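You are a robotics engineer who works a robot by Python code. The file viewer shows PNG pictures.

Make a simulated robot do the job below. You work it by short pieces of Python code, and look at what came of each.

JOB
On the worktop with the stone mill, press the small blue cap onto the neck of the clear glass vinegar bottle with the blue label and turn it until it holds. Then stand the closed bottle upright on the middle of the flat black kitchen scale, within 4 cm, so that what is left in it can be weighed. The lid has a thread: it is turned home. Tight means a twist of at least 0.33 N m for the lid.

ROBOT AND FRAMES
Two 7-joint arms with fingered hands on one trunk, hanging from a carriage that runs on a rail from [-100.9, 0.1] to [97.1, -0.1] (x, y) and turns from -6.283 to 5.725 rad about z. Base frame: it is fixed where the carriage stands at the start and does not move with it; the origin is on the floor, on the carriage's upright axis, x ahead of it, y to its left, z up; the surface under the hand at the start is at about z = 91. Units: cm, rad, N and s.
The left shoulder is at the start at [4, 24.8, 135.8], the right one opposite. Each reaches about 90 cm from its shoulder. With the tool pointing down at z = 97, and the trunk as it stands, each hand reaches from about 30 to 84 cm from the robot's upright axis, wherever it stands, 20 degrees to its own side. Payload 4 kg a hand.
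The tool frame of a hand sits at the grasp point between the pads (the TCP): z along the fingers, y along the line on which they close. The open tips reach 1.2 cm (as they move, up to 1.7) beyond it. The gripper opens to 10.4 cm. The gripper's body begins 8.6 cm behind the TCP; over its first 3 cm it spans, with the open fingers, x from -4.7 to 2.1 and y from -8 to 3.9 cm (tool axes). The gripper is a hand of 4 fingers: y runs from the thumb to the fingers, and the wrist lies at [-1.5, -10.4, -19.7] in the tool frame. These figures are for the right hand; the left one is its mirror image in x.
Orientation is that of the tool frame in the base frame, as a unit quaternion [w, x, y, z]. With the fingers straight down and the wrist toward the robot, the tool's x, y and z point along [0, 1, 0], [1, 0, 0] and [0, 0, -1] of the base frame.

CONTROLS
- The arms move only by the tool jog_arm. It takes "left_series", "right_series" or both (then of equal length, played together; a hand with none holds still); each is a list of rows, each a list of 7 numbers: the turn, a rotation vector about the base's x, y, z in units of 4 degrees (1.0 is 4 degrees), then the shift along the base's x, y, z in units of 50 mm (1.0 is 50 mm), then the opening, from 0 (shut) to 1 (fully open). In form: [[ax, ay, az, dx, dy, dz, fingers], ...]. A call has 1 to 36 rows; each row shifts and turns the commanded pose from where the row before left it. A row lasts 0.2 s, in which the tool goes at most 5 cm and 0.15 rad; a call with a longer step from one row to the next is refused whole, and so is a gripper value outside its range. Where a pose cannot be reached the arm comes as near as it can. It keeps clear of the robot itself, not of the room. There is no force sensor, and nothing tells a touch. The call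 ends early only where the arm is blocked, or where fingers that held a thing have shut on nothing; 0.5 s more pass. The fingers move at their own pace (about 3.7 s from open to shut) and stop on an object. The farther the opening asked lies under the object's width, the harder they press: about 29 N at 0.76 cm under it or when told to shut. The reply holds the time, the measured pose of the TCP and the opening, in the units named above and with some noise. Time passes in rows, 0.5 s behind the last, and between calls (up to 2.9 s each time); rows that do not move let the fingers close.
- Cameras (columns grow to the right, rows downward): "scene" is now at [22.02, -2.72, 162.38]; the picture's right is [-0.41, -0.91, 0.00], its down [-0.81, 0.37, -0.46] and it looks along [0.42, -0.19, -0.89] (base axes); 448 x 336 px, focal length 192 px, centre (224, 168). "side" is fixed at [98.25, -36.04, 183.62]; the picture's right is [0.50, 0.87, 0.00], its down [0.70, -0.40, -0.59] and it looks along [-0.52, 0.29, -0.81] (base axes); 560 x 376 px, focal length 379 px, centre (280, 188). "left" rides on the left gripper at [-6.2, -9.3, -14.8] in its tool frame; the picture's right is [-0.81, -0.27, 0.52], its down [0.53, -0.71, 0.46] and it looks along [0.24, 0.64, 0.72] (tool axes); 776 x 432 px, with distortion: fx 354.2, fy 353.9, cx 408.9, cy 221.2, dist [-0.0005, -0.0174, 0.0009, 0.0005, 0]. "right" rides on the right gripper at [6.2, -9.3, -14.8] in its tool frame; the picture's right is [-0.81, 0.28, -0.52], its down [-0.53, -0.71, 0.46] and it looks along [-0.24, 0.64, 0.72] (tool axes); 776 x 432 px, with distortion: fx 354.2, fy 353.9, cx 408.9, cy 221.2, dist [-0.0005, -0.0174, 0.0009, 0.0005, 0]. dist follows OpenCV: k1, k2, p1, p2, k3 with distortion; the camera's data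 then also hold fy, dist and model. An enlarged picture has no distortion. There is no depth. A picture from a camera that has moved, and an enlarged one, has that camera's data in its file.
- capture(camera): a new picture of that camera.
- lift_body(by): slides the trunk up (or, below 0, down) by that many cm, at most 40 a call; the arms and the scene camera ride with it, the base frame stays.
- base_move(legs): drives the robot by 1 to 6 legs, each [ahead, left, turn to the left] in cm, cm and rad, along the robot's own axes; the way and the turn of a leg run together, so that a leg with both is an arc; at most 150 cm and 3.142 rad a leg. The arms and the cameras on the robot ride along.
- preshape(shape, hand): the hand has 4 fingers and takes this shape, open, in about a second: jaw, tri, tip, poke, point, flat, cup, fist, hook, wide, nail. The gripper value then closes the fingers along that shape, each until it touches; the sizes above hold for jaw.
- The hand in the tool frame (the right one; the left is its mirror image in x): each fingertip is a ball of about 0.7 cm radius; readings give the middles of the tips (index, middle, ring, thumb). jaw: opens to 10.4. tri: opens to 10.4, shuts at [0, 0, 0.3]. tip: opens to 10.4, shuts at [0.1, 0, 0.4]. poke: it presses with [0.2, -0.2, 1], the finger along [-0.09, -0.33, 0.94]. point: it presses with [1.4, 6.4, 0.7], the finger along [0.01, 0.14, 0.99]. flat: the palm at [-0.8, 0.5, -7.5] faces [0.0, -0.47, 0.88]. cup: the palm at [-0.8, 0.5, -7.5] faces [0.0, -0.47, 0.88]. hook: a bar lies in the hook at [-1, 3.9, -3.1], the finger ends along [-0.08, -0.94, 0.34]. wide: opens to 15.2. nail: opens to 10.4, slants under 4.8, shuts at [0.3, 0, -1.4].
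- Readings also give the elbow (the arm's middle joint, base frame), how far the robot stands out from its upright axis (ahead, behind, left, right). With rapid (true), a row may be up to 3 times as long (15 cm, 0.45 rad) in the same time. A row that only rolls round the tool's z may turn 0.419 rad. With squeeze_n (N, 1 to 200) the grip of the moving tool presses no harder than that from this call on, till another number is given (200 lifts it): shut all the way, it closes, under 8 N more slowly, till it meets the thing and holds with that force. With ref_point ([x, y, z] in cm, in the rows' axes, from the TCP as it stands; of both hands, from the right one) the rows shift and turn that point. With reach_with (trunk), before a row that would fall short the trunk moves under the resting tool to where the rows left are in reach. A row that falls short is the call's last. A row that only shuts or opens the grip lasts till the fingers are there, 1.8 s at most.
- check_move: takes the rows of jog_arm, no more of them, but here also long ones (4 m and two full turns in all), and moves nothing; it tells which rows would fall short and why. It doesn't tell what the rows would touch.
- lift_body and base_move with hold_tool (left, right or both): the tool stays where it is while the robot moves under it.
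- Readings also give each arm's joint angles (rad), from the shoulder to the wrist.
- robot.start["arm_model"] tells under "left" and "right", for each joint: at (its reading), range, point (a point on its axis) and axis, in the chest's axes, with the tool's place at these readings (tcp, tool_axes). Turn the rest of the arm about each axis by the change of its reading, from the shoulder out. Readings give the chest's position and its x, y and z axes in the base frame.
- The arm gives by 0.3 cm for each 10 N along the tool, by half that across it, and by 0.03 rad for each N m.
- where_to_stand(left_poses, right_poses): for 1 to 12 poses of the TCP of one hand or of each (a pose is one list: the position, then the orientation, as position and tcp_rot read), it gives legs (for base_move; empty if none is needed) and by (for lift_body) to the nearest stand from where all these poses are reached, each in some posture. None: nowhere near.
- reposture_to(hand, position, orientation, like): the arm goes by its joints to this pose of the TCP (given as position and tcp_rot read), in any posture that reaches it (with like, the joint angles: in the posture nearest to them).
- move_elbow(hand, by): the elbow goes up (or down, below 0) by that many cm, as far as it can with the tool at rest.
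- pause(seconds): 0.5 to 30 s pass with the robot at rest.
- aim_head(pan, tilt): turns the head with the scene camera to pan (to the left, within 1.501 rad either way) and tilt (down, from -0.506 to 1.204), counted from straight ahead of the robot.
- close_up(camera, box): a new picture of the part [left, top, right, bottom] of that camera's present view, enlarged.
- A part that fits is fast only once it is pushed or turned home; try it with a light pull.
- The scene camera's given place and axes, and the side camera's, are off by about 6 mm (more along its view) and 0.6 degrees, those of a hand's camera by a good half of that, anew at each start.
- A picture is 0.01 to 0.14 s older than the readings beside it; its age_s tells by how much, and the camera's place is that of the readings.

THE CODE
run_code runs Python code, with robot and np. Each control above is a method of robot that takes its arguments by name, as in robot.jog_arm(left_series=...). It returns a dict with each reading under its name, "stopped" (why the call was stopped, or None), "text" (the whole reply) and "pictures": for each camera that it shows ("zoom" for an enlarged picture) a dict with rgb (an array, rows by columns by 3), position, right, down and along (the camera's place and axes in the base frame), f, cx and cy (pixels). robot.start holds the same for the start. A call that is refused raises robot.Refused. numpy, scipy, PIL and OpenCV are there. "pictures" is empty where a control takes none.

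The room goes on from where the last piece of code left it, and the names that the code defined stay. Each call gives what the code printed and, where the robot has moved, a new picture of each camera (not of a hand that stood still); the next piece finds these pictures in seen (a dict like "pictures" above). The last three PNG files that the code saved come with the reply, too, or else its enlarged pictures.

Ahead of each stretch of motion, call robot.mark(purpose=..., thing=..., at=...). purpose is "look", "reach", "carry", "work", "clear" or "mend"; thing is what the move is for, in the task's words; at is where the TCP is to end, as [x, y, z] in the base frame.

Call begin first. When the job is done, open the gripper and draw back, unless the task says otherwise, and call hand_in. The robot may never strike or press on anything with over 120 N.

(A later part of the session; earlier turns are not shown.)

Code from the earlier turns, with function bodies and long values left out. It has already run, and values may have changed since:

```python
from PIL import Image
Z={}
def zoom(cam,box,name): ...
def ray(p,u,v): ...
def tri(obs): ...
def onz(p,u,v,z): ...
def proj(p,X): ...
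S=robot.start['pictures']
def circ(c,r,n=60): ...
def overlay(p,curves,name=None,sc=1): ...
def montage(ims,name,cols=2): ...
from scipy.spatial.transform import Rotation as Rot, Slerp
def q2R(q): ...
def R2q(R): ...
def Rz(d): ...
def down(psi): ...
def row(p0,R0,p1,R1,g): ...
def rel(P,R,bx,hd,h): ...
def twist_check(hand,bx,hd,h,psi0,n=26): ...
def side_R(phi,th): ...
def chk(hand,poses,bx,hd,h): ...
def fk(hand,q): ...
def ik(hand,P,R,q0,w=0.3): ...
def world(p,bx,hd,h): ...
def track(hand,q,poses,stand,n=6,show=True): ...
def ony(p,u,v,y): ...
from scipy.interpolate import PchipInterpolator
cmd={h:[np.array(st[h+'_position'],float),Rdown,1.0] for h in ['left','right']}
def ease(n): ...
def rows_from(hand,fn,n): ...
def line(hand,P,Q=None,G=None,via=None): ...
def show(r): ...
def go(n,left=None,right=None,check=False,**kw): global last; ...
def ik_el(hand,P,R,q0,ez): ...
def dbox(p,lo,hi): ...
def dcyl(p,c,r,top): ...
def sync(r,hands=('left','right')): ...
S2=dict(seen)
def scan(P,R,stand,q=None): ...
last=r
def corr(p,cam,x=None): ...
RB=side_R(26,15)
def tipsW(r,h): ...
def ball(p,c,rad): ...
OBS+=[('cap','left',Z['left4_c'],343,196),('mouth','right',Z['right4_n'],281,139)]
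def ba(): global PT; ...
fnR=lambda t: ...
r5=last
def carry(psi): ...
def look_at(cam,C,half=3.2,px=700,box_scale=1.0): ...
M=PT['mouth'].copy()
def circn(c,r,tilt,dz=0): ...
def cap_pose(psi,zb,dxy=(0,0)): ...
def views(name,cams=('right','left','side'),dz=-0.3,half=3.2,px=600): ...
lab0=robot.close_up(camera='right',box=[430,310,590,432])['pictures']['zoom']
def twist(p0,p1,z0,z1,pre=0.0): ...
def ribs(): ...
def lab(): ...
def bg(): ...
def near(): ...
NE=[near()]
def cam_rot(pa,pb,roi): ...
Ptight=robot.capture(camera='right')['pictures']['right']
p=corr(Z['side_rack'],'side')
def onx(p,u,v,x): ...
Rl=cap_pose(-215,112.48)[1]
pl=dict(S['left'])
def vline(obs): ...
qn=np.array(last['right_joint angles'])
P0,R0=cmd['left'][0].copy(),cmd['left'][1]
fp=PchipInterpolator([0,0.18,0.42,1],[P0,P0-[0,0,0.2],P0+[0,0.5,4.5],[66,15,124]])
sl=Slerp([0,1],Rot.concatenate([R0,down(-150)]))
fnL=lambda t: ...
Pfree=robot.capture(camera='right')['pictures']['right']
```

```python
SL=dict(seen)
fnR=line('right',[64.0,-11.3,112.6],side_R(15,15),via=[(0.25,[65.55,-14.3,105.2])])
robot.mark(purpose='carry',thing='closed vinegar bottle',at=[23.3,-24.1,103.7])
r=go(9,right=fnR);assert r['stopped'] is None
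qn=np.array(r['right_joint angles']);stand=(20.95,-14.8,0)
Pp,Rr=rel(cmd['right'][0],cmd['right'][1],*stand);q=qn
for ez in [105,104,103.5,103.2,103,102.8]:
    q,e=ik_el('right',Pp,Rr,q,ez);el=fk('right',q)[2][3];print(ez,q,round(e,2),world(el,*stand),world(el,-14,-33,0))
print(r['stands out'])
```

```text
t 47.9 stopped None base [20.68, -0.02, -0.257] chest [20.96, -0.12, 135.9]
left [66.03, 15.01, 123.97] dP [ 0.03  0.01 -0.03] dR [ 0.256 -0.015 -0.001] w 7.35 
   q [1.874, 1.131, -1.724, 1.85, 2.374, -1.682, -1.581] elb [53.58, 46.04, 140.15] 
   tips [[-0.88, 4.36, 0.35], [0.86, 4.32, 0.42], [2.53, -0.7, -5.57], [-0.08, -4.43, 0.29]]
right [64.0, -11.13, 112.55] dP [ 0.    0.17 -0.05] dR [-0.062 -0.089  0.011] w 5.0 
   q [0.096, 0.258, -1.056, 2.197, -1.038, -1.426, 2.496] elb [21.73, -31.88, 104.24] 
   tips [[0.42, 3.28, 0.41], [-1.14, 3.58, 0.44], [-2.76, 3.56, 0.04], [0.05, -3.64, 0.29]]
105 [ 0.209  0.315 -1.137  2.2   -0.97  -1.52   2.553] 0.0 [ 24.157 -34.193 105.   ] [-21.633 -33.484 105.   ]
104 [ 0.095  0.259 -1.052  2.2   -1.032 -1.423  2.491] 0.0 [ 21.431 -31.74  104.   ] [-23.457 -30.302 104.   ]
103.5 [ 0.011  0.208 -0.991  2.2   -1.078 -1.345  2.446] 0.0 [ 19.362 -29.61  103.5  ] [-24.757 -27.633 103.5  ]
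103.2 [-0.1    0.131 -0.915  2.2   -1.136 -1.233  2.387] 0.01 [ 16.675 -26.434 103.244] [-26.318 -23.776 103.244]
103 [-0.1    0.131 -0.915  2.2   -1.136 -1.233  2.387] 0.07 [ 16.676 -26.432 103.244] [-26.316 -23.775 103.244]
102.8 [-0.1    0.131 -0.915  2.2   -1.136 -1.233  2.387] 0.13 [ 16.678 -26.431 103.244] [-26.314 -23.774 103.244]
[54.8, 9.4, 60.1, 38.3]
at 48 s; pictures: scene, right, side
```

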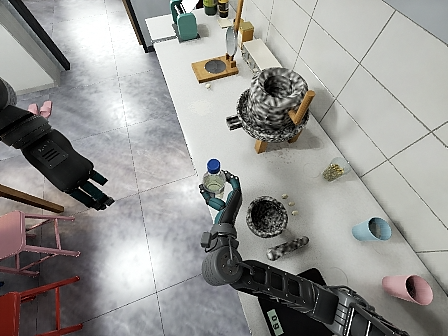

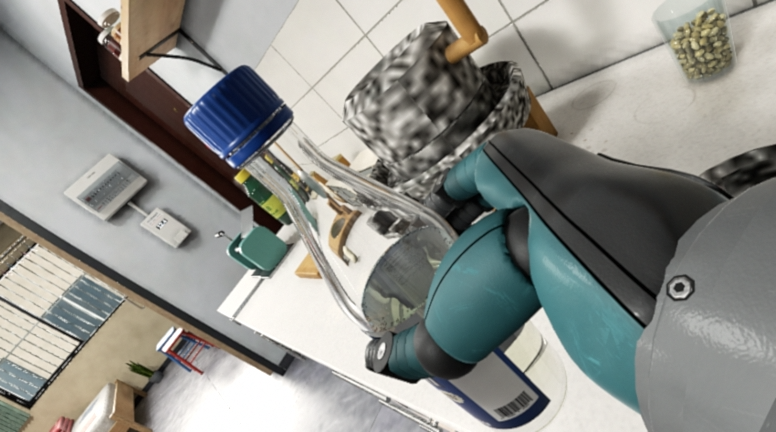

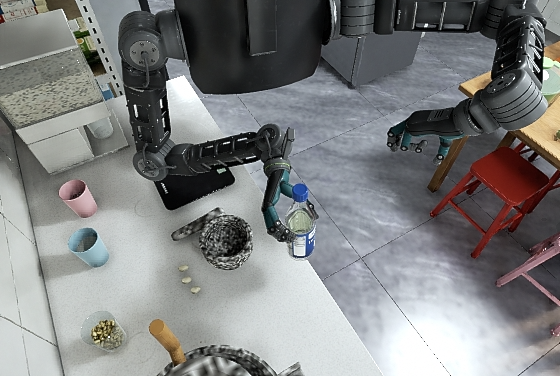

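```python
r=robot.move_elbow(hand='right',by=-2);show(r);last=r;print(r['stands out']);print(r['text'][:300])
```

```text
t 48.7 stopped None base [20.69, -0.02, -0.257] chest [20.98, -0.12, 135.92]
left [66.04, 15.01, 123.97] dP [ 0.04  0.01 -0.03] dR [ 0.256 -0.015 -0.001] w 7.35 
   q [1.873, 1.131, -1.724, 1.852, 2.374, -1.682, -1.581] elb [53.58, 46.04, 140.15] 
   tips [[-0.88, 4.36, 0.35], [0.86, 4.32, 0.42], [2.53, -0.7, -5.57], [-0.08, -4.43, 0.29]]
right [64.02, -11.12, 112.53] dP [ 0.02  0.18 -0.07] dR [-0.062 -0.089  0.011] w 5.0 
   q [0.007, 0.208, -0.993, 2.197, -1.086, -1.342, 2.45] elb [19.41, -29.75, 103.58] 
   tips [[0.42, 3.28, 0.41], [-1.14, 3.58, 0.44], [-2.76, 3.56, 0.04], [0.05, -3.64, 0.29]]
[54.8, 9.4, 60.1, 36.9]
time: 48.7
left_position: [66.04, 15.01, 123.97]
left_tcp_rot: [-0.002, 0.866, -0.5, -0.001]
left_grip_width: 7.35
left_shape: tri
left_fingertips: [[-0.88, 4.36, 0.35], [0.86, 4.32, 0.42], [2.53, -0.7, -5.57], [-0.08, -4.43, 0.29]]
left_joint angles: [1.873, 1.131, -1.724, 1.852, 2.374, -1.682, -1.
at 49 s; pictures: scene, side
```

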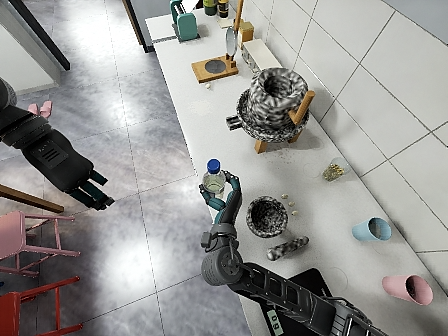

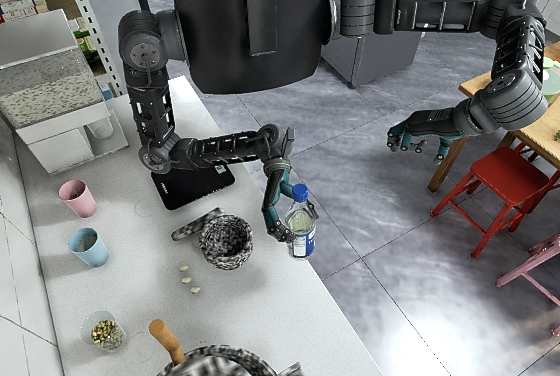

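```python
qn=np.array(last['right_joint angles']);pt,Rt,pts=fk('right',qn)
for bx,hd in [(21,-14.8),(19,-22.3),(17,-29.8),(15,-37.3),(13,-44.8),(0,-44.8),(-11.5,-44.8)]:
    W=np.array([world(x,bx,hd,0) for x in [pts[1],pts[3],pts[5],pt]])
    print(bx,hd,'elb',W[1].round(1),'tcp',W[3].round(1),'d disp sh/elb',dbox(W[:2],[-24,-65,91],[0.5,-38,130]).round(1),'rack',dbox(W[:2],[-100,-70,0],[-43,-29,200]).round(1))
stand=(-11.5,-44.8,0.15)
q=track('right',qn,[([23.3,-24.2,103.7],side_R(-15,15)),([16,-22,108],side_R(-15,15)),([14,-14,112],side_R(-5,15))],stand)
```

```text
21 -14.8 elb [ 19.3 -29.6 103.5] tcp [ 64.  -11.2 112.5] d disp sh/elb [22.9 20.6] rack [61.7 62.3]
19 -22.3 elb [ 13.5 -29.1 103.5] tcp [ 60.2 -16.8 112.5] d disp sh/elb [19.5 15.7] rack [56.5 56.5]
17 -29.8 elb [  7.7 -28.1 103.5] tcp [ 55.6 -22.  112.5] d disp sh/elb [17.3 12.2] rack [51.4 50.7]
15 -37.3 elb [  2.1 -26.7 103.5] tcp [ 50.4 -26.8 112.5] d disp sh/elb [17.  11.5] rack [46.6 45.2]
13 -44.8 elb [ -3.3 -24.8 103.5] tcp [ 44.6 -31.2 112.5] d disp sh/elb [18.5 13.2] rack [42.2 40. ]
0 -44.8 elb [-16.3 -24.8 103.5] tcp [ 31.6 -31.2 112.5] d disp sh/elb [18.5 13.2] rack [29.6 27.1]
-11.5 -44.8 elb [-27.8 -24.8 103.5] tcp [ 20.1 -31.2 112.5] d disp sh/elb [18.6 13.8] rack [18.9 15.8]
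[-0.01  0.09 -1.13  1.86 -1.27 -1.34  2.72] 0.0 elb [-26. -21. 103.] wr [  7.  -9. 107.]
[-0.14  0.22 -1.21  2.13 -1.35 -1.43  2.62] 0.0 elb [-31. -21. 104.] wr [ -0.  -7. 112.]
[-0.18  0.21 -1.39  2.24 -1.42 -1.41  2.5 ] 0.0 elb [-33. -20. 104.] wr [ -4.  -2. 116.]
at 49 s; pictures: none, as the robot has not moved
```

```python
robot.mark(purpose='carry',thing='closed vinegar bottle',at=[23.3,-24.1,103.7])
r=robot.base_move(legs=[[-6.6,-3.77,-0.524],[-17.7,-17.6,0]]);sync(r);show(r);last=r
```

```text
t 52.3 stopped None base [-11.29, -0.3, -0.794] chest [-11.02, 0.03, 135.83]
left [35.27, -10.19, 123.92] dP [0. 0. 0.] dR [0. 0. 0.] w 7.35 
   q [1.873, 1.131, -1.724, 1.852, 2.374, -1.682, -1.581] elb [40.54, 22.83, 140.17] 
   tips [[-0.88, 4.36, 0.35], [0.86, 4.32, 0.42], [2.53, -0.7, -5.57], [-0.08, -4.43, 0.29]]
right [20.0, -31.6, 112.59] dP [0. 0. 0.] dR [0. 0. 0.] w 4.98 
   q [0.007, 0.208, -0.993, 2.197, -1.086, -1.344, 2.452] elb [-27.75, -24.27, 103.47] 
   tips [[0.42, 3.28, 0.41], [-1.12, 3.53, 0.39], [-2.67, 3.59, 0.07], [0.05, -3.64, 0.29]]
at 52 s; pictures: scene, right, left, side
```

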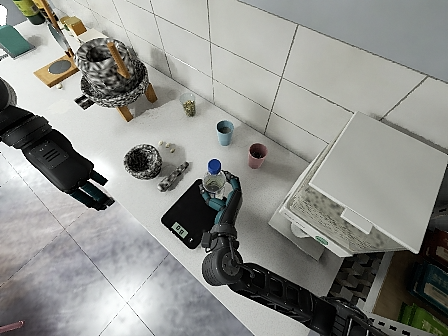

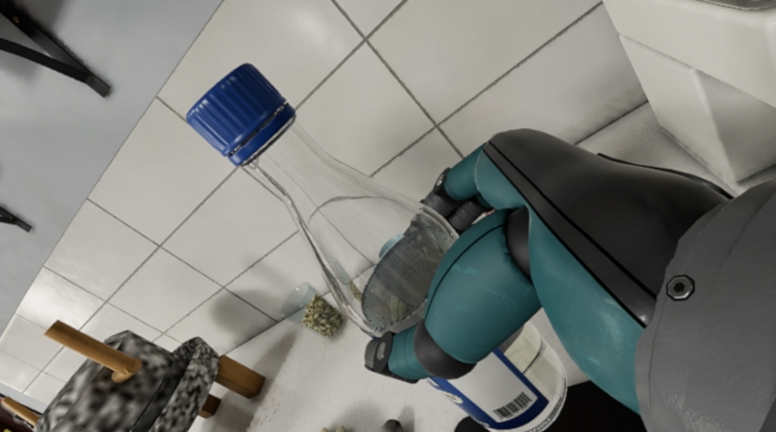

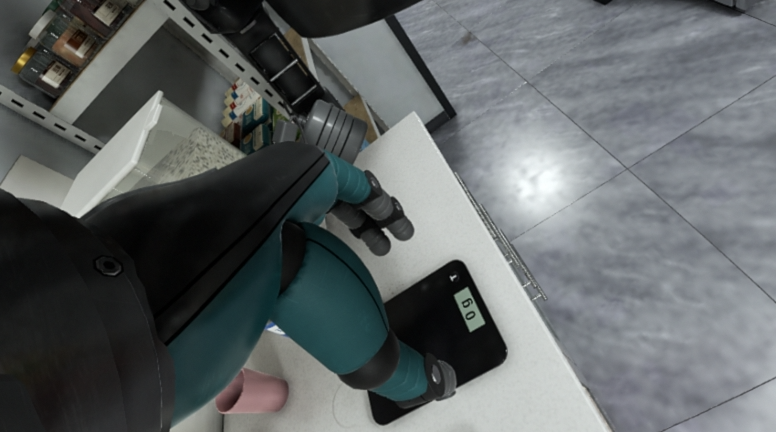

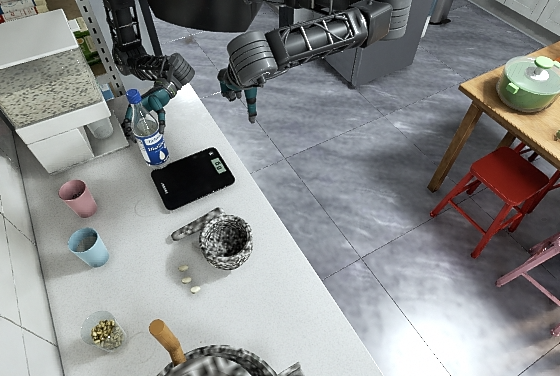

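```python
S9=dict(seen)
zoom('left',[425,255,525,345],'left9_s');zoom('scene',[155,200,225,255],'scene9_s')
a=robot.close_up(camera='right',box=[175,80,295,185])['pictures']['zoom'];b=robot.close_up(camera='right',box=[430,310,590,432])['pictures']['zoom']
montage([Image.fromarray(x['rgb']) for x in [Z['right5_n'],a,lab0,b]],'cmp.png')
```

```text
at 52 s; pictures: left9_s.png, scene9_s.png, cmp.png
```

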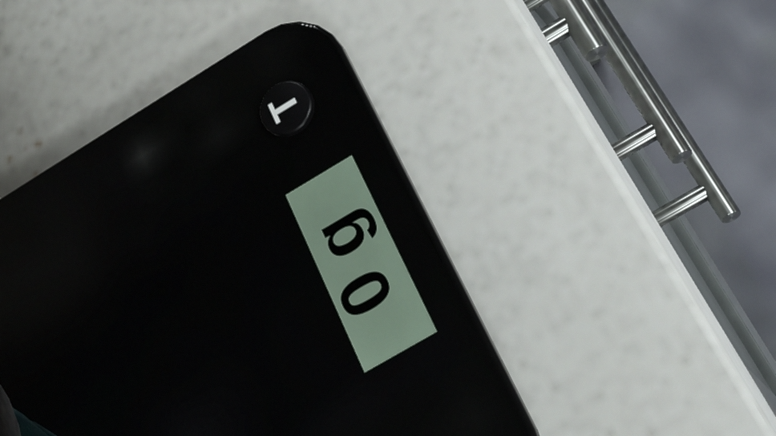

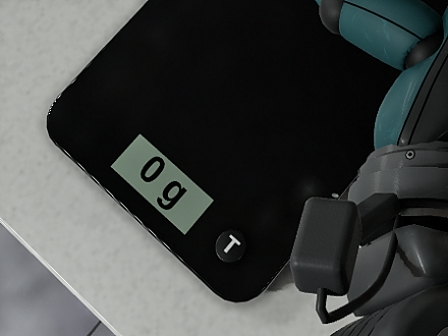

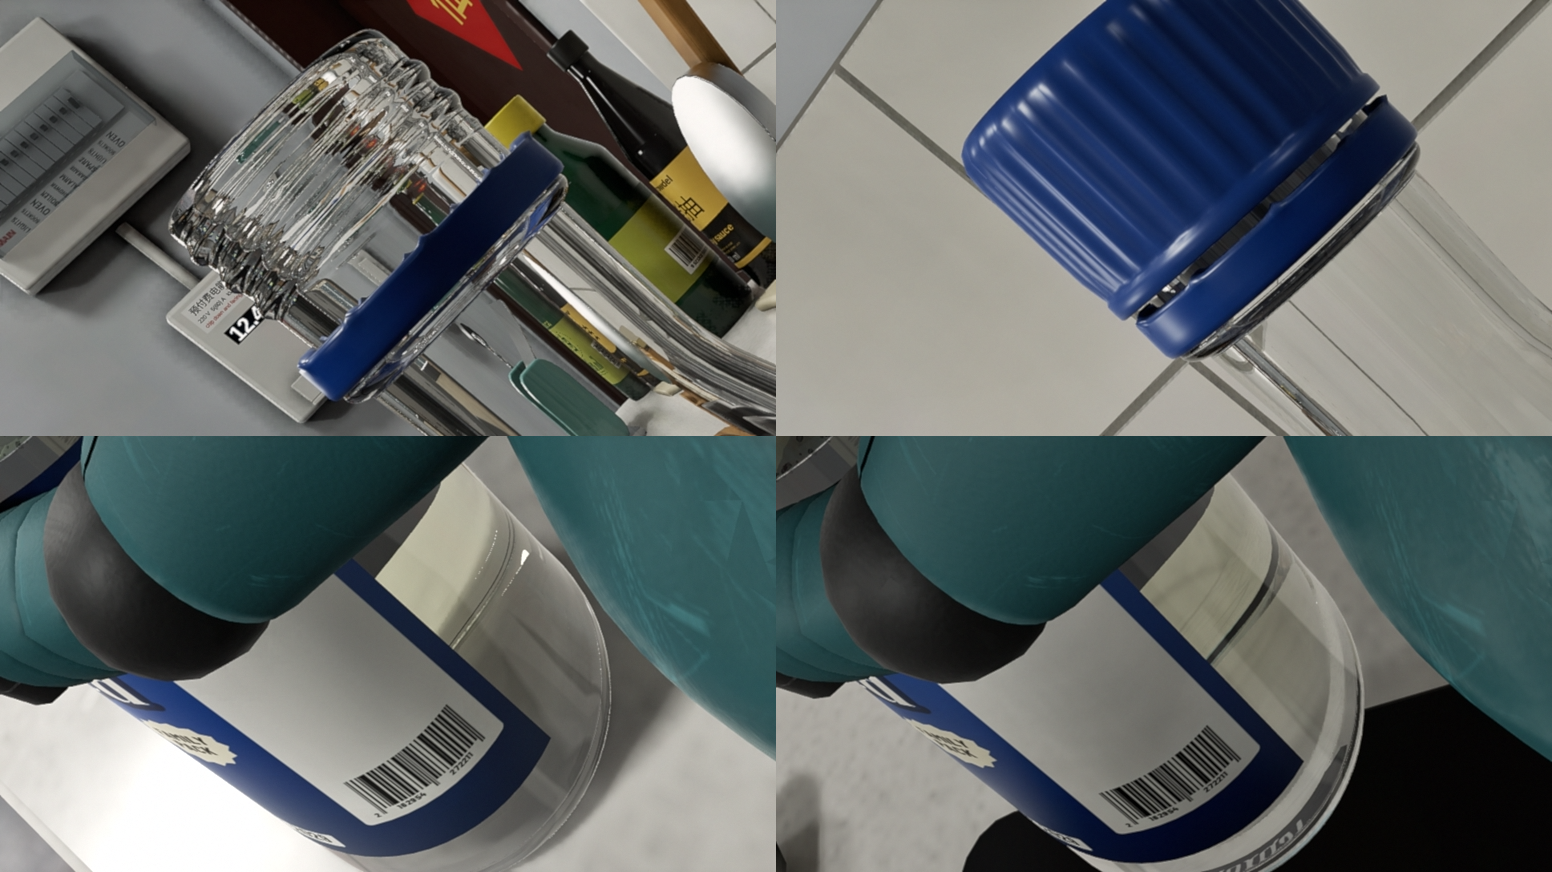

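```python
OBS+=[('T','left',Z['left9_s'],284,108),('T','scene',Z['scene9_s'],232,244),
('d1','left',Z['left9_s'],286,195),('d1','scene',Z['scene9_s'],213,202),('d1','side',Z['side_s'],315,81),('d1','scene',Z['scene_s'],168,229),
('d2','left',Z['left9_s'],437,332),('d2','scene',Z['scene9_s'],111,166),('d2','side',Z['side_s'],361,111),('d2','scene',Z['scene_s'],120,179)]
ba()
Tn,Rn=cmd['right'][:2]
R5=q2R(r5['right_tcp_rot']);mt=R5.inv().apply(M-r5['right_position']);up_t=R5.inv().apply([0,0,1])
Mn=Tn+Rn.apply(mt);print(Mn,Rn.apply(up_t))
VB={c:look_at(c,Mn-[0,0,11],half=14 if c=='right' else 10,px=700) for c in ['right','scene','side']}
montage([overlay(VB[c],[circ(Mn+[0,0,0.1],1.5),circ(Mn-[0,0,1.8],1.55),circ(Mn-[0,0,11.5],3.25),circ(Mn-[0,0,22.8],3.15)]) for c in VB],'vb.png',3)
```

```text
left [ 0.32  -0.352 -0.268  0.239 -0.177  0.31 ]
right [ 0.149  0.185 -0.305 -0.1    0.061 -0.21 ]
side [-0.244  0.15  -0.145  0.042  0.077  0.156]
scene [ 0.215 -0.767 -0.941  0.746 -0.078  0.065]
T [ 17.532 -15.257  92.851] [0.137 0.117 0.277]
cap [ 84.005 -16.049  92.68 ] [0.143 0.083 0.244]
d1 [ 19.996 -16.368  92.629] [0.131 0.118 0.279]
d2 [ 26.037 -14.051  92.726] [0.119 0.108 0.285]
g1 [ 56.418 -36.948  91.672] [0.211 0.218 0.522]
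g2 [123.681 -27.704  92.671] [0.603 0.225 0.448]
h [ 74.039 -43.982 124.932] [0.212 0.191 0.183]
logo [ 22.915 -32.88   92.688] [0.219 0.227 0.433]
mouth [ 65.175 -14.505 114.192] [0.111 0.083 0.156]
[ 19.735 -31.387 124.271] [-0.002  0.004  1.   ]
at 52 s; pictures: none, as the robot has not moved
```

View /workdir/runs/start0/vb.png

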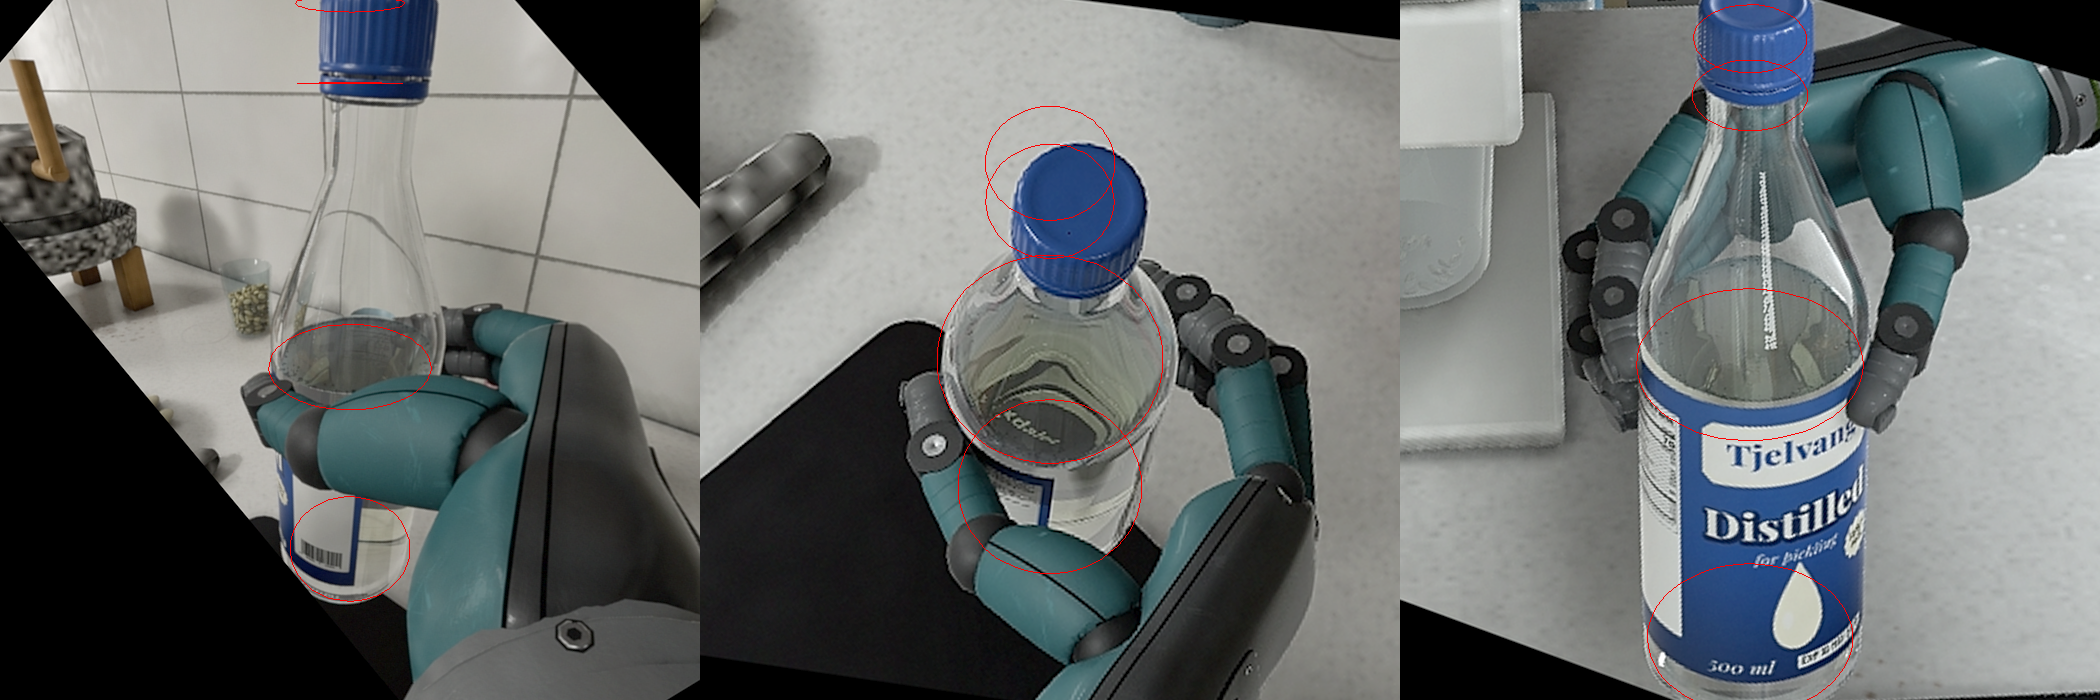

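```python
ring,e=tri([(VB['right'],376,87),(VB['scene'],378,238),(VB['side'],355,68)]);print(ring,e,ring-(Mn-[0,0,1.8]))
print(tri([(VB['right'],376,87),(VB['scene'],378,238)]))
# same label corner before and after, in the tool frame, gives the base's shift
for nm,pp,uv in [('before',lab0,(550,303)),('after',b,(527,326))]:
    print(nm,(np.array(uv)-[pp['cx'],pp['cy']])/pp['f'])
def bot_curves(tl,piv):
    n=np.array([*tl,1.]);n/=np.linalg.norm(n)
    return [circn(piv,rr,tl,dz) for rr,dz in [(1.5,12.4),(1.55,10.5),(3.25,1.0),(3.25,-8.7),(3.15,-10.5)]]
piv=Mn-[0,0,12.3];tl=((ring-piv)/10.5)[:2];print(tl)
VB['side']=look_at('side',Mn-[0,0,11.5],half=11.5,px=700)
montage([overlay(VB[c],bot_curves(tl,piv)) for c in VB],'vb2.png',2)
```

```text
[ 18.571 -31.173 122.423] [0.07, 0.04, 0.05] [-1.164  0.214 -0.048]
(array([ 18.61 , -31.201, 122.373]), [0.04, 0.04])
before [0.416 0.492]
after [0.397 0.511]
[-0.111  0.02 ]
at 52 s; pictures: vb2.png
```

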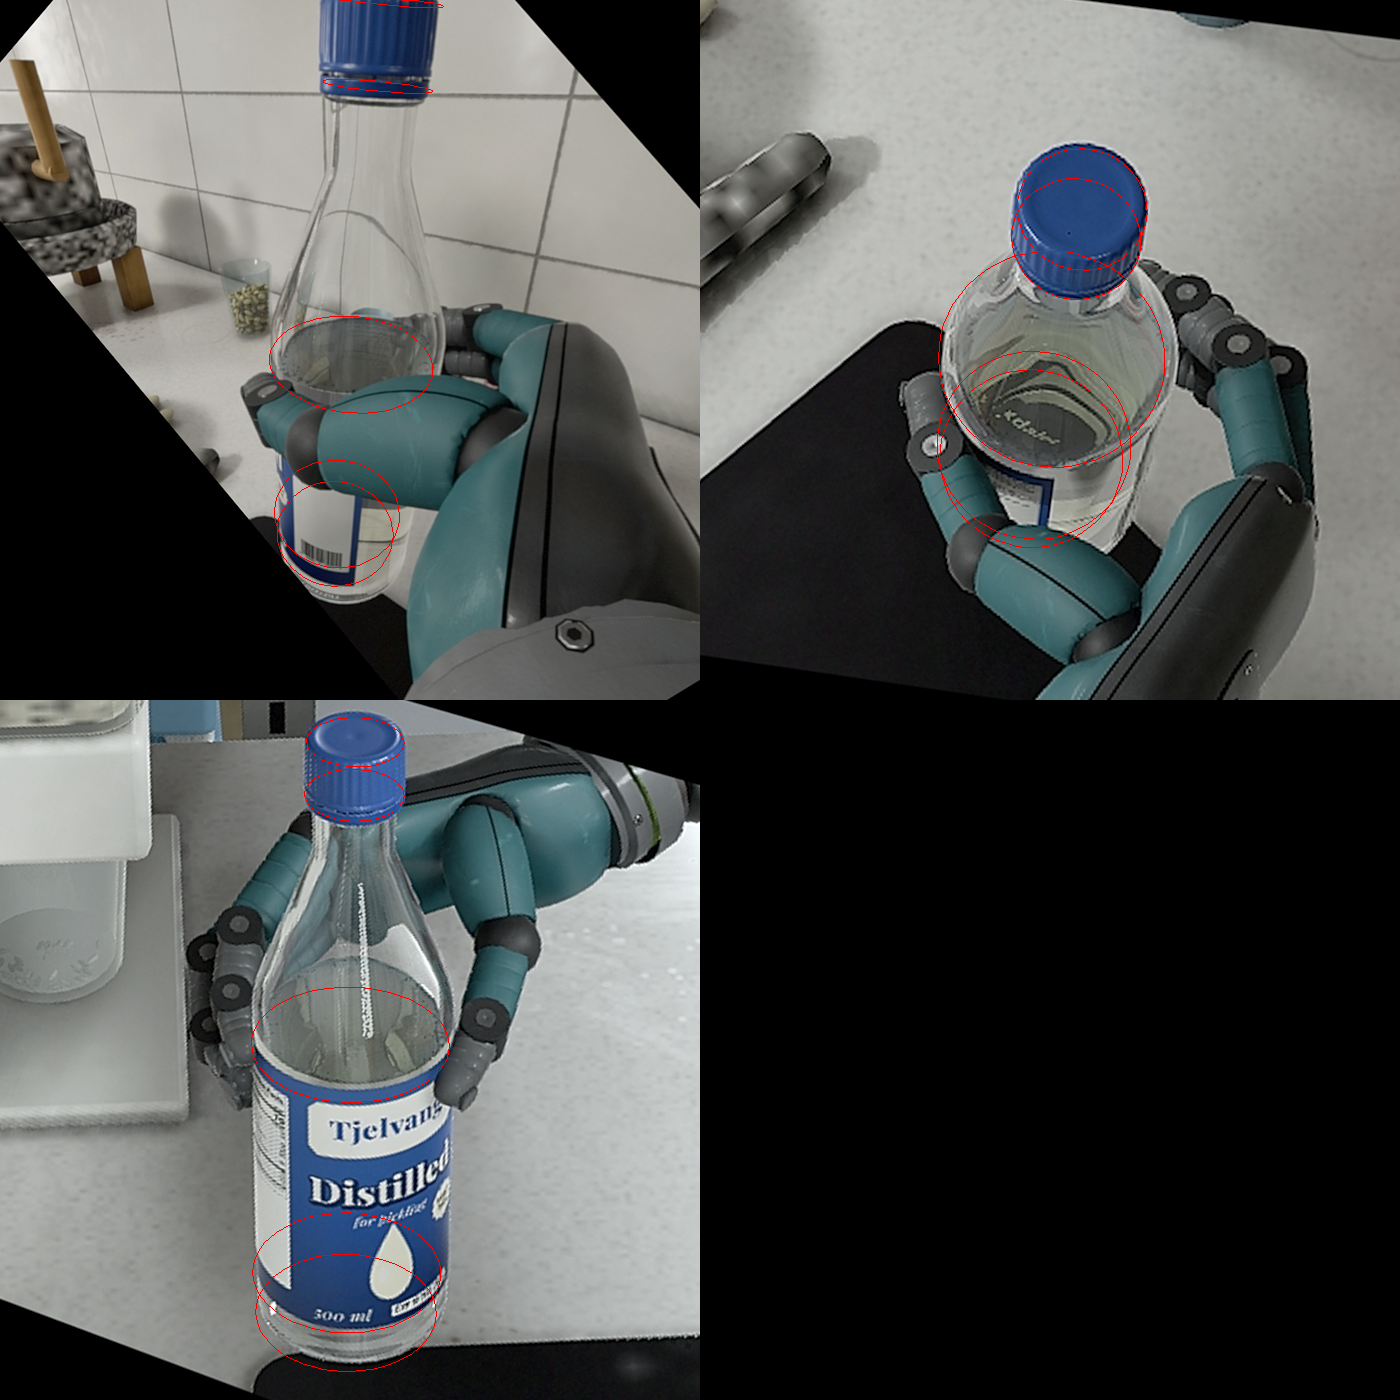

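```python
Rp=Rot.from_rotvec(np.cross([-0.085,0.017,1],[0,0,1]))*cmd['right'][1]
f0=line('right',[23.5,-24.15,104.05],Rp,via=[(0.55,[23.3,-24.6,107.3]),(0.8,[23.5,-24.15,104.8])])
fnR=lambda t:(f0(t)[0],f0(min(1,t/0.6))[1],0.0)
go(12,right=fnR,check=True)
robot.mark(purpose='carry',thing='closed vinegar bottle',at=[23.5,-24.15,104.05])
r=go(12,right=fnR)
zoom('side',[140,90,260,220],'side_p');zoom('left',[385,235,545,385],'left_p');
```

```text
right_series max rot 0.014447221955179763 max step 2.0952096852396918
every row is in reach
right fingertips at the last pose, as now bent (base frame): [[23.2, -27.5, 104.4], [22.6, -27.6, 102.9], [21.7, -27.5, 101.5], [24.8, -20.8, 103.9]]
t 55.0 stopped None base [-10.89, -0.19, -0.794] chest [-11.02, 0.01, 135.84]
left [35.27, -10.21, 123.93] dP [ 0.   -0.02  0.01] dR [0. 0. 0.] w 7.35 
   q [1.873, 1.131, -1.724, 1.852, 2.374, -1.682, -1.583] elb [40.66, 22.67, 140.14] 
   tips [[-0.88, 4.36, 0.35], [0.86, 4.32, 0.42], [2.53, -0.7, -5.57], [-0.08, -4.43, 0.29]]
right [23.57, -24.27, 104.3] dP [ 0.07 -0.12  0.25] dR [-0.299 -0.08  -0.008] w 5.09 
   q [-0.017, 0.056, -1.121, 1.888, -1.227, -1.372, 2.587] elb [-24.85, -19.91, 103.46] 
   tips [[0.69, 3.28, 0.46], [-1.12, 3.53, 0.39], [-2.85, 3.51, 0.06], [0.14, -3.57, 0.28]]
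at 55 s; pictures: scene, right, side, side_p.png, left_p.png
```

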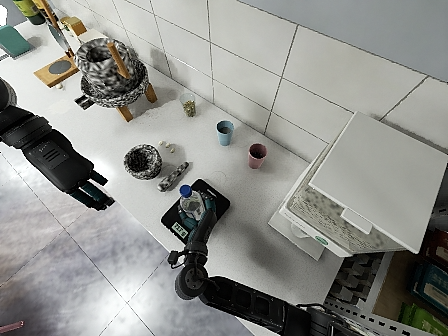

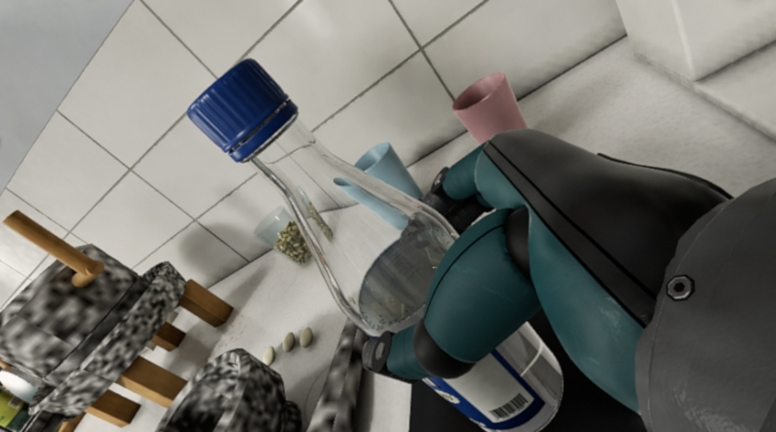

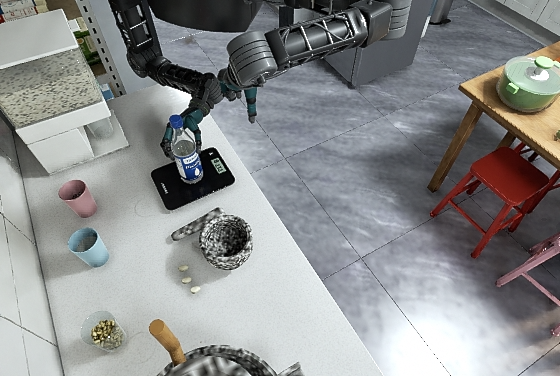

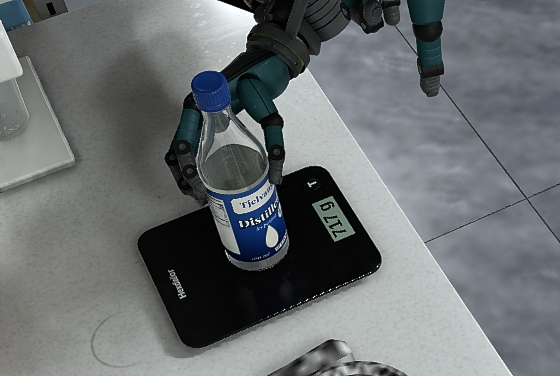

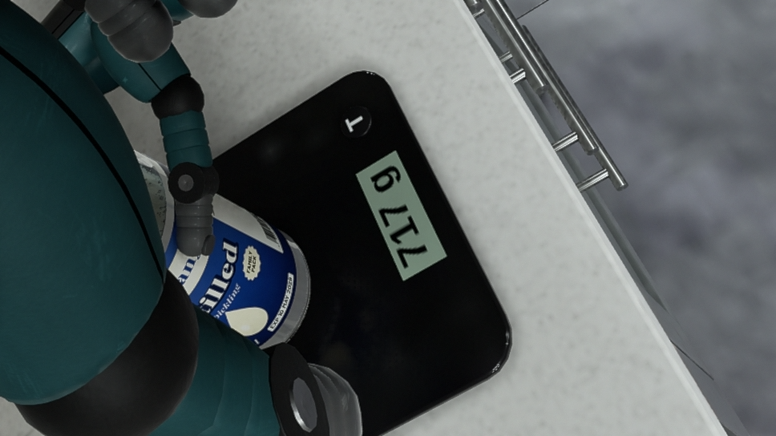

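```python
Mg=np.array([23.05,-24.0,92.7+23.15])
VB={c:look_at(c,Mg-[0,0,11.5],half=16 if c=='right' else 10,px=650) for c in ['right','scene','side','left']}
montage([overlay(VB[c],[circ(Mg+[0,0,0.1],1.5),circ(Mg-[0,0,1.8],1.55),circ(Mg-[0,0,22.8],3.15)]) for c in VB],'vb3.png',2)
P0,R0=cmd['right'][0].copy(),cmd['right'][1];back=-R0.apply([0,0,1])
fp=PchipInterpolator([0,0.6,1],[P0,P0+7*back,P0+11*back+[0,1.5,2]]);fnR=lambda t:(fp(t),R0,1.0)
go(7,right=fnR,check=True)
track('right',np.array(last['right_joint angles']),[fnR(1)[:2]],(-11,-45.5,0.1));
```

```text
right_series max rot 0.0 max step 2.607741527531876
every row is in reach
right fingertips at the last pose, as now bent (base frame): [[13.3, -23.2, 110.3], [12.7, -23.2, 108.6], [11.7, -23.0, 107.2], [14.9, -16.5, 109.7]]
[-0.19  0.2  -1.28  2.22 -1.39 -1.52  2.48] 0.0 elb [-32. -19. 104.] wr [ -2.  -4. 115.]
at 55 s; pictures: scene, side, vb3.png
```

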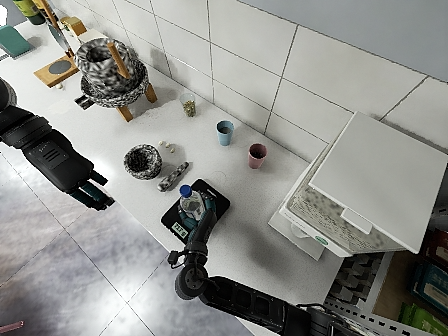

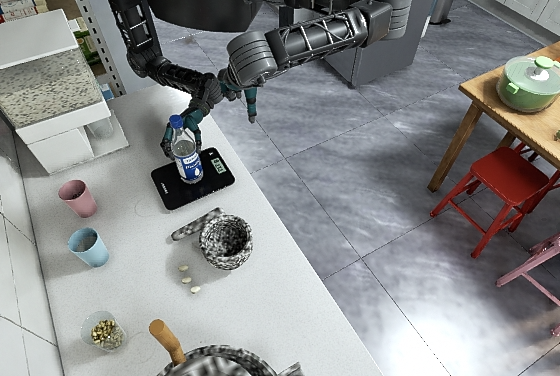

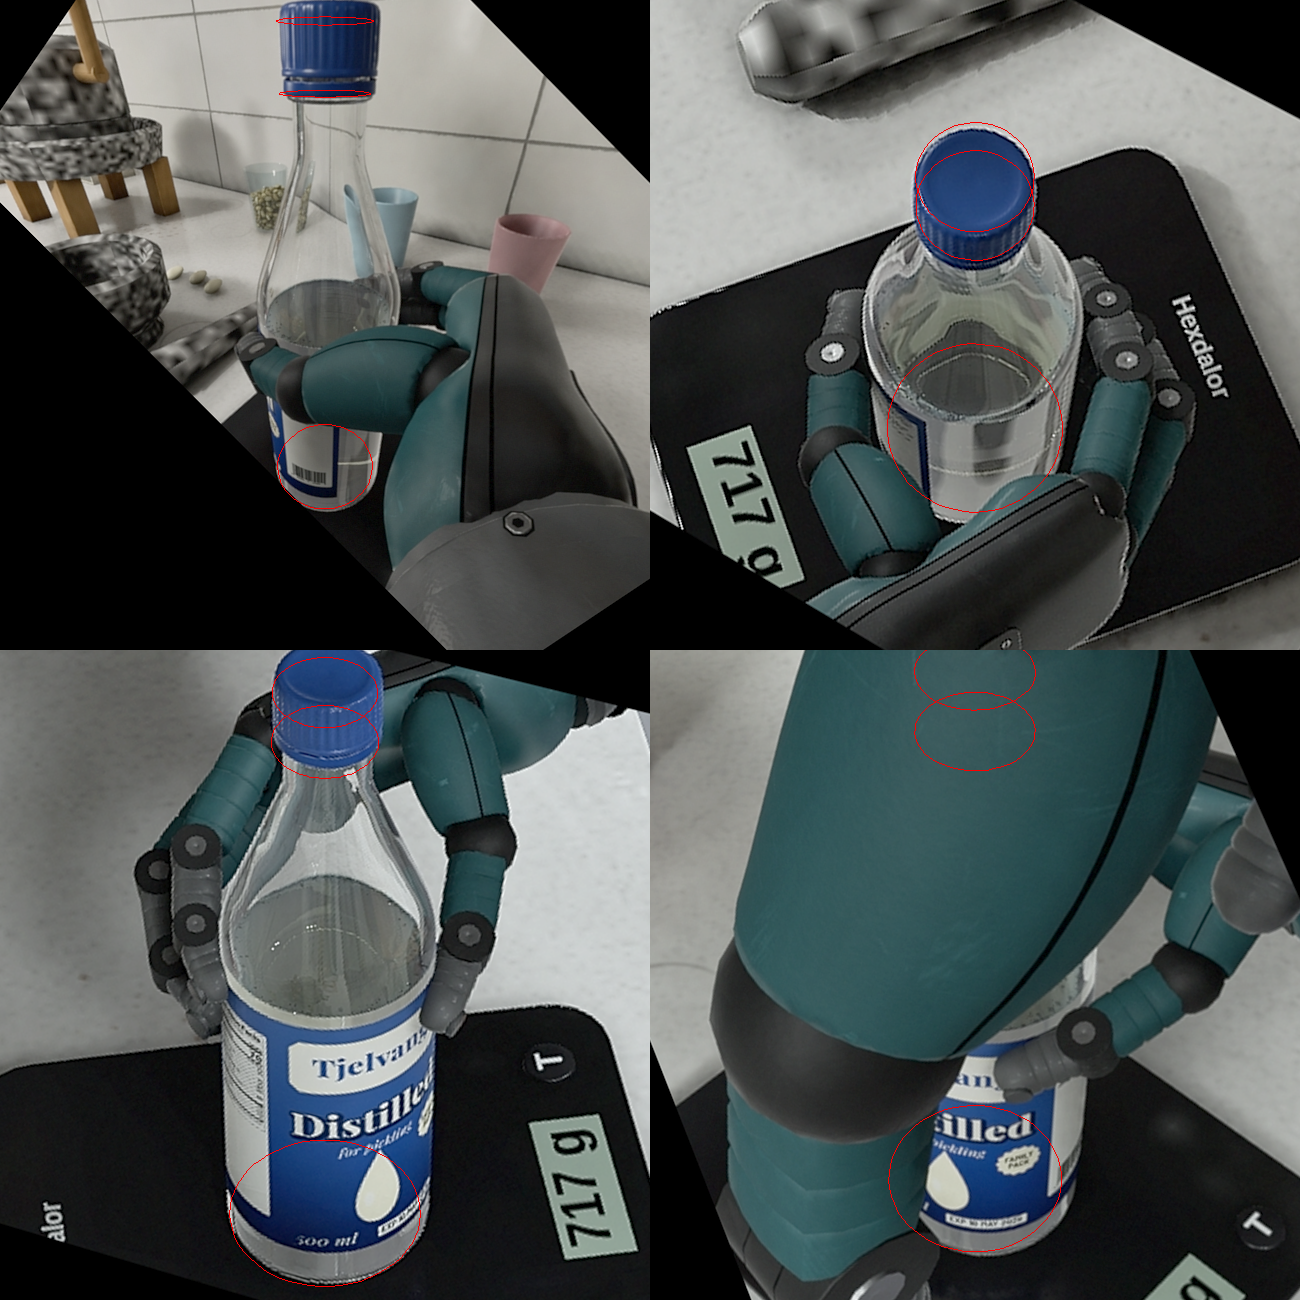

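```python
bh=np.array([back[0],back[1],0]);bh/=np.linalg.norm(bh)
Pe=P0+13*bh+[0,0.5,2.0]
rows,end=rows_from('right',line('right',Pe,None,1.0),7)
rows=[[0,0,0,0,0,0,0.85]]+rows
c=robot.check_move(right_series=rows)['text'];print(c)
assert c.startswith('every row')
robot.mark(purpose='clear',thing='closed vinegar bottle',at=Pe.tolist())
r=robot.jog_arm(right_series=rows);cmd['right']=end;show(r);last=r
zoom('side',[140,90,260,220],'side_p');
v=look_at('right',Mg-[0,0,0.8],half=2.6,px=500);Image.fromarray(v['rgb']).save('capend.png')
e=robot.capture(camera='side')['pictures']['side']
montage([Image.fromarray(S2['side']['rgb']).resize((840,564)),Image.fromarray(e['rgb']).resize((840,564))],'ba.png')
```

```text
every row is in reach
right fingertips at the last pose, as now bent (base frame): [[10.8, -23.4, 106.6], [10.1, -23.4, 104.9], [9.2, -23.2, 103.4], [12.4, -16.7, 106.0]]
t 58.0 stopped None base [-10.89, -0.19, -0.794] chest [-11.02, 0.01, 135.86]
left [35.28, -10.21, 123.94] dP [ 0.01 -0.02  0.02] dR [0. 0. 0.] w 7.35 
   q [1.873, 1.131, -1.724, 1.852, 2.374, -1.682, -1.583] elb [40.66, 22.67, 140.14] 
   tips [[-0.88, 4.36, 0.35], [0.86, 4.32, 0.42], [2.53, -0.7, -5.57], [-0.08, -4.43, 0.29]]
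right [10.95, -20.02, 106.18] dP [-0.068 -0.002  0.13 ] dR [ 0.055 -0.062  0.107] w 9.89 
   q [-0.223, 0.302, -1.285, 2.203, -1.407, -1.501, 2.611] elb [-35.01, -20.59, 104.47] 
   tips [[0.65, 5.99, 0.32], [-1.19, 5.96, 0.41], [-2.75, 6.03, 0.08], [0.08, -5.88, 0.2]]
at 58 s; pictures: scene, right, side, side_p.png, capend.png, ba.png
```

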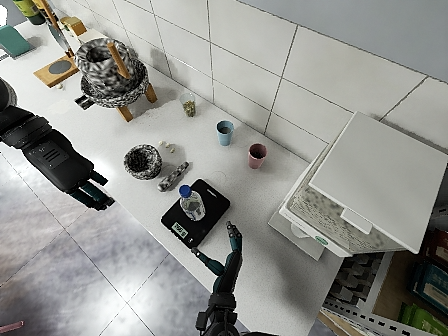

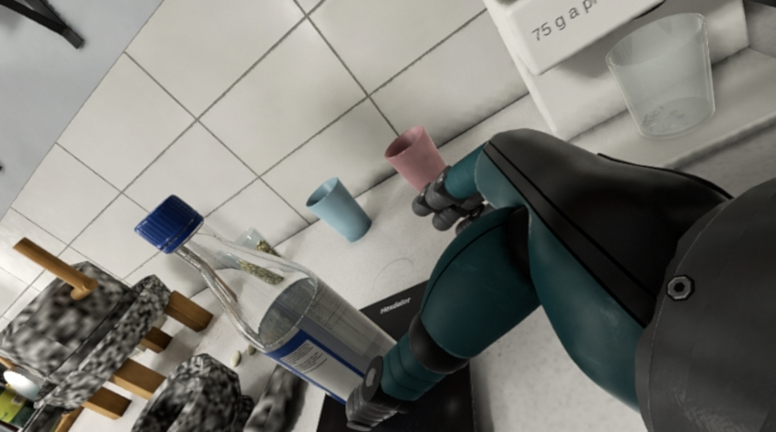

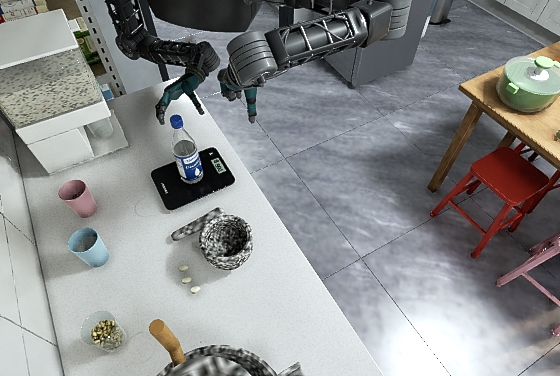

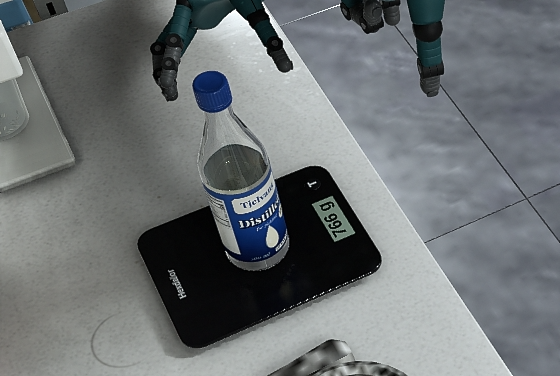

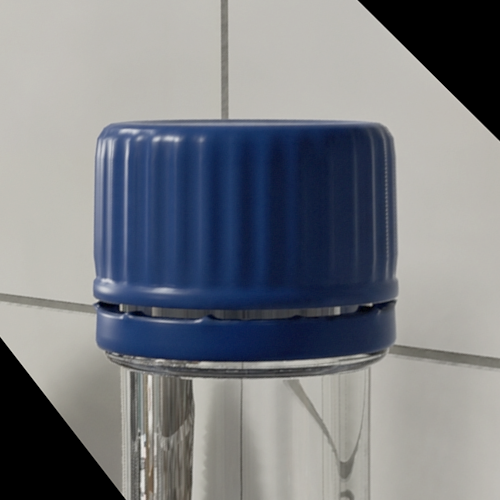

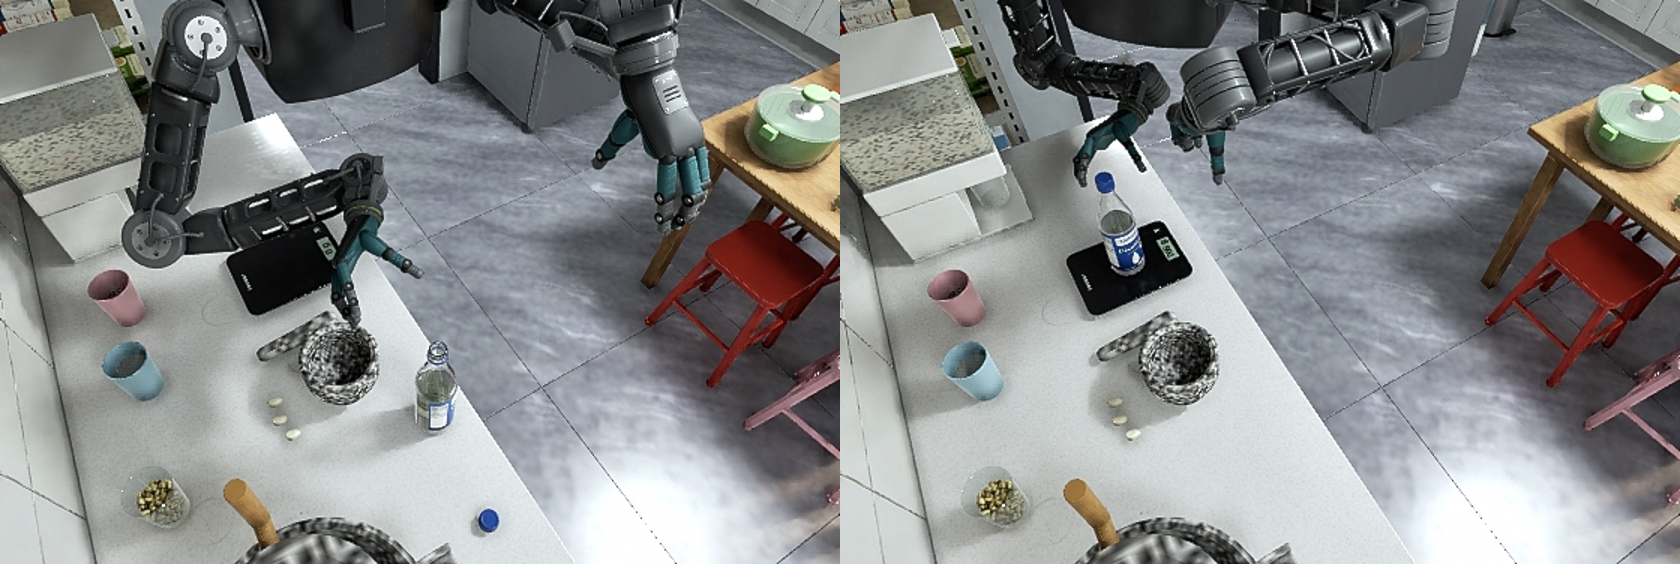

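Request:
hand_in()

```text
Handed in.
```

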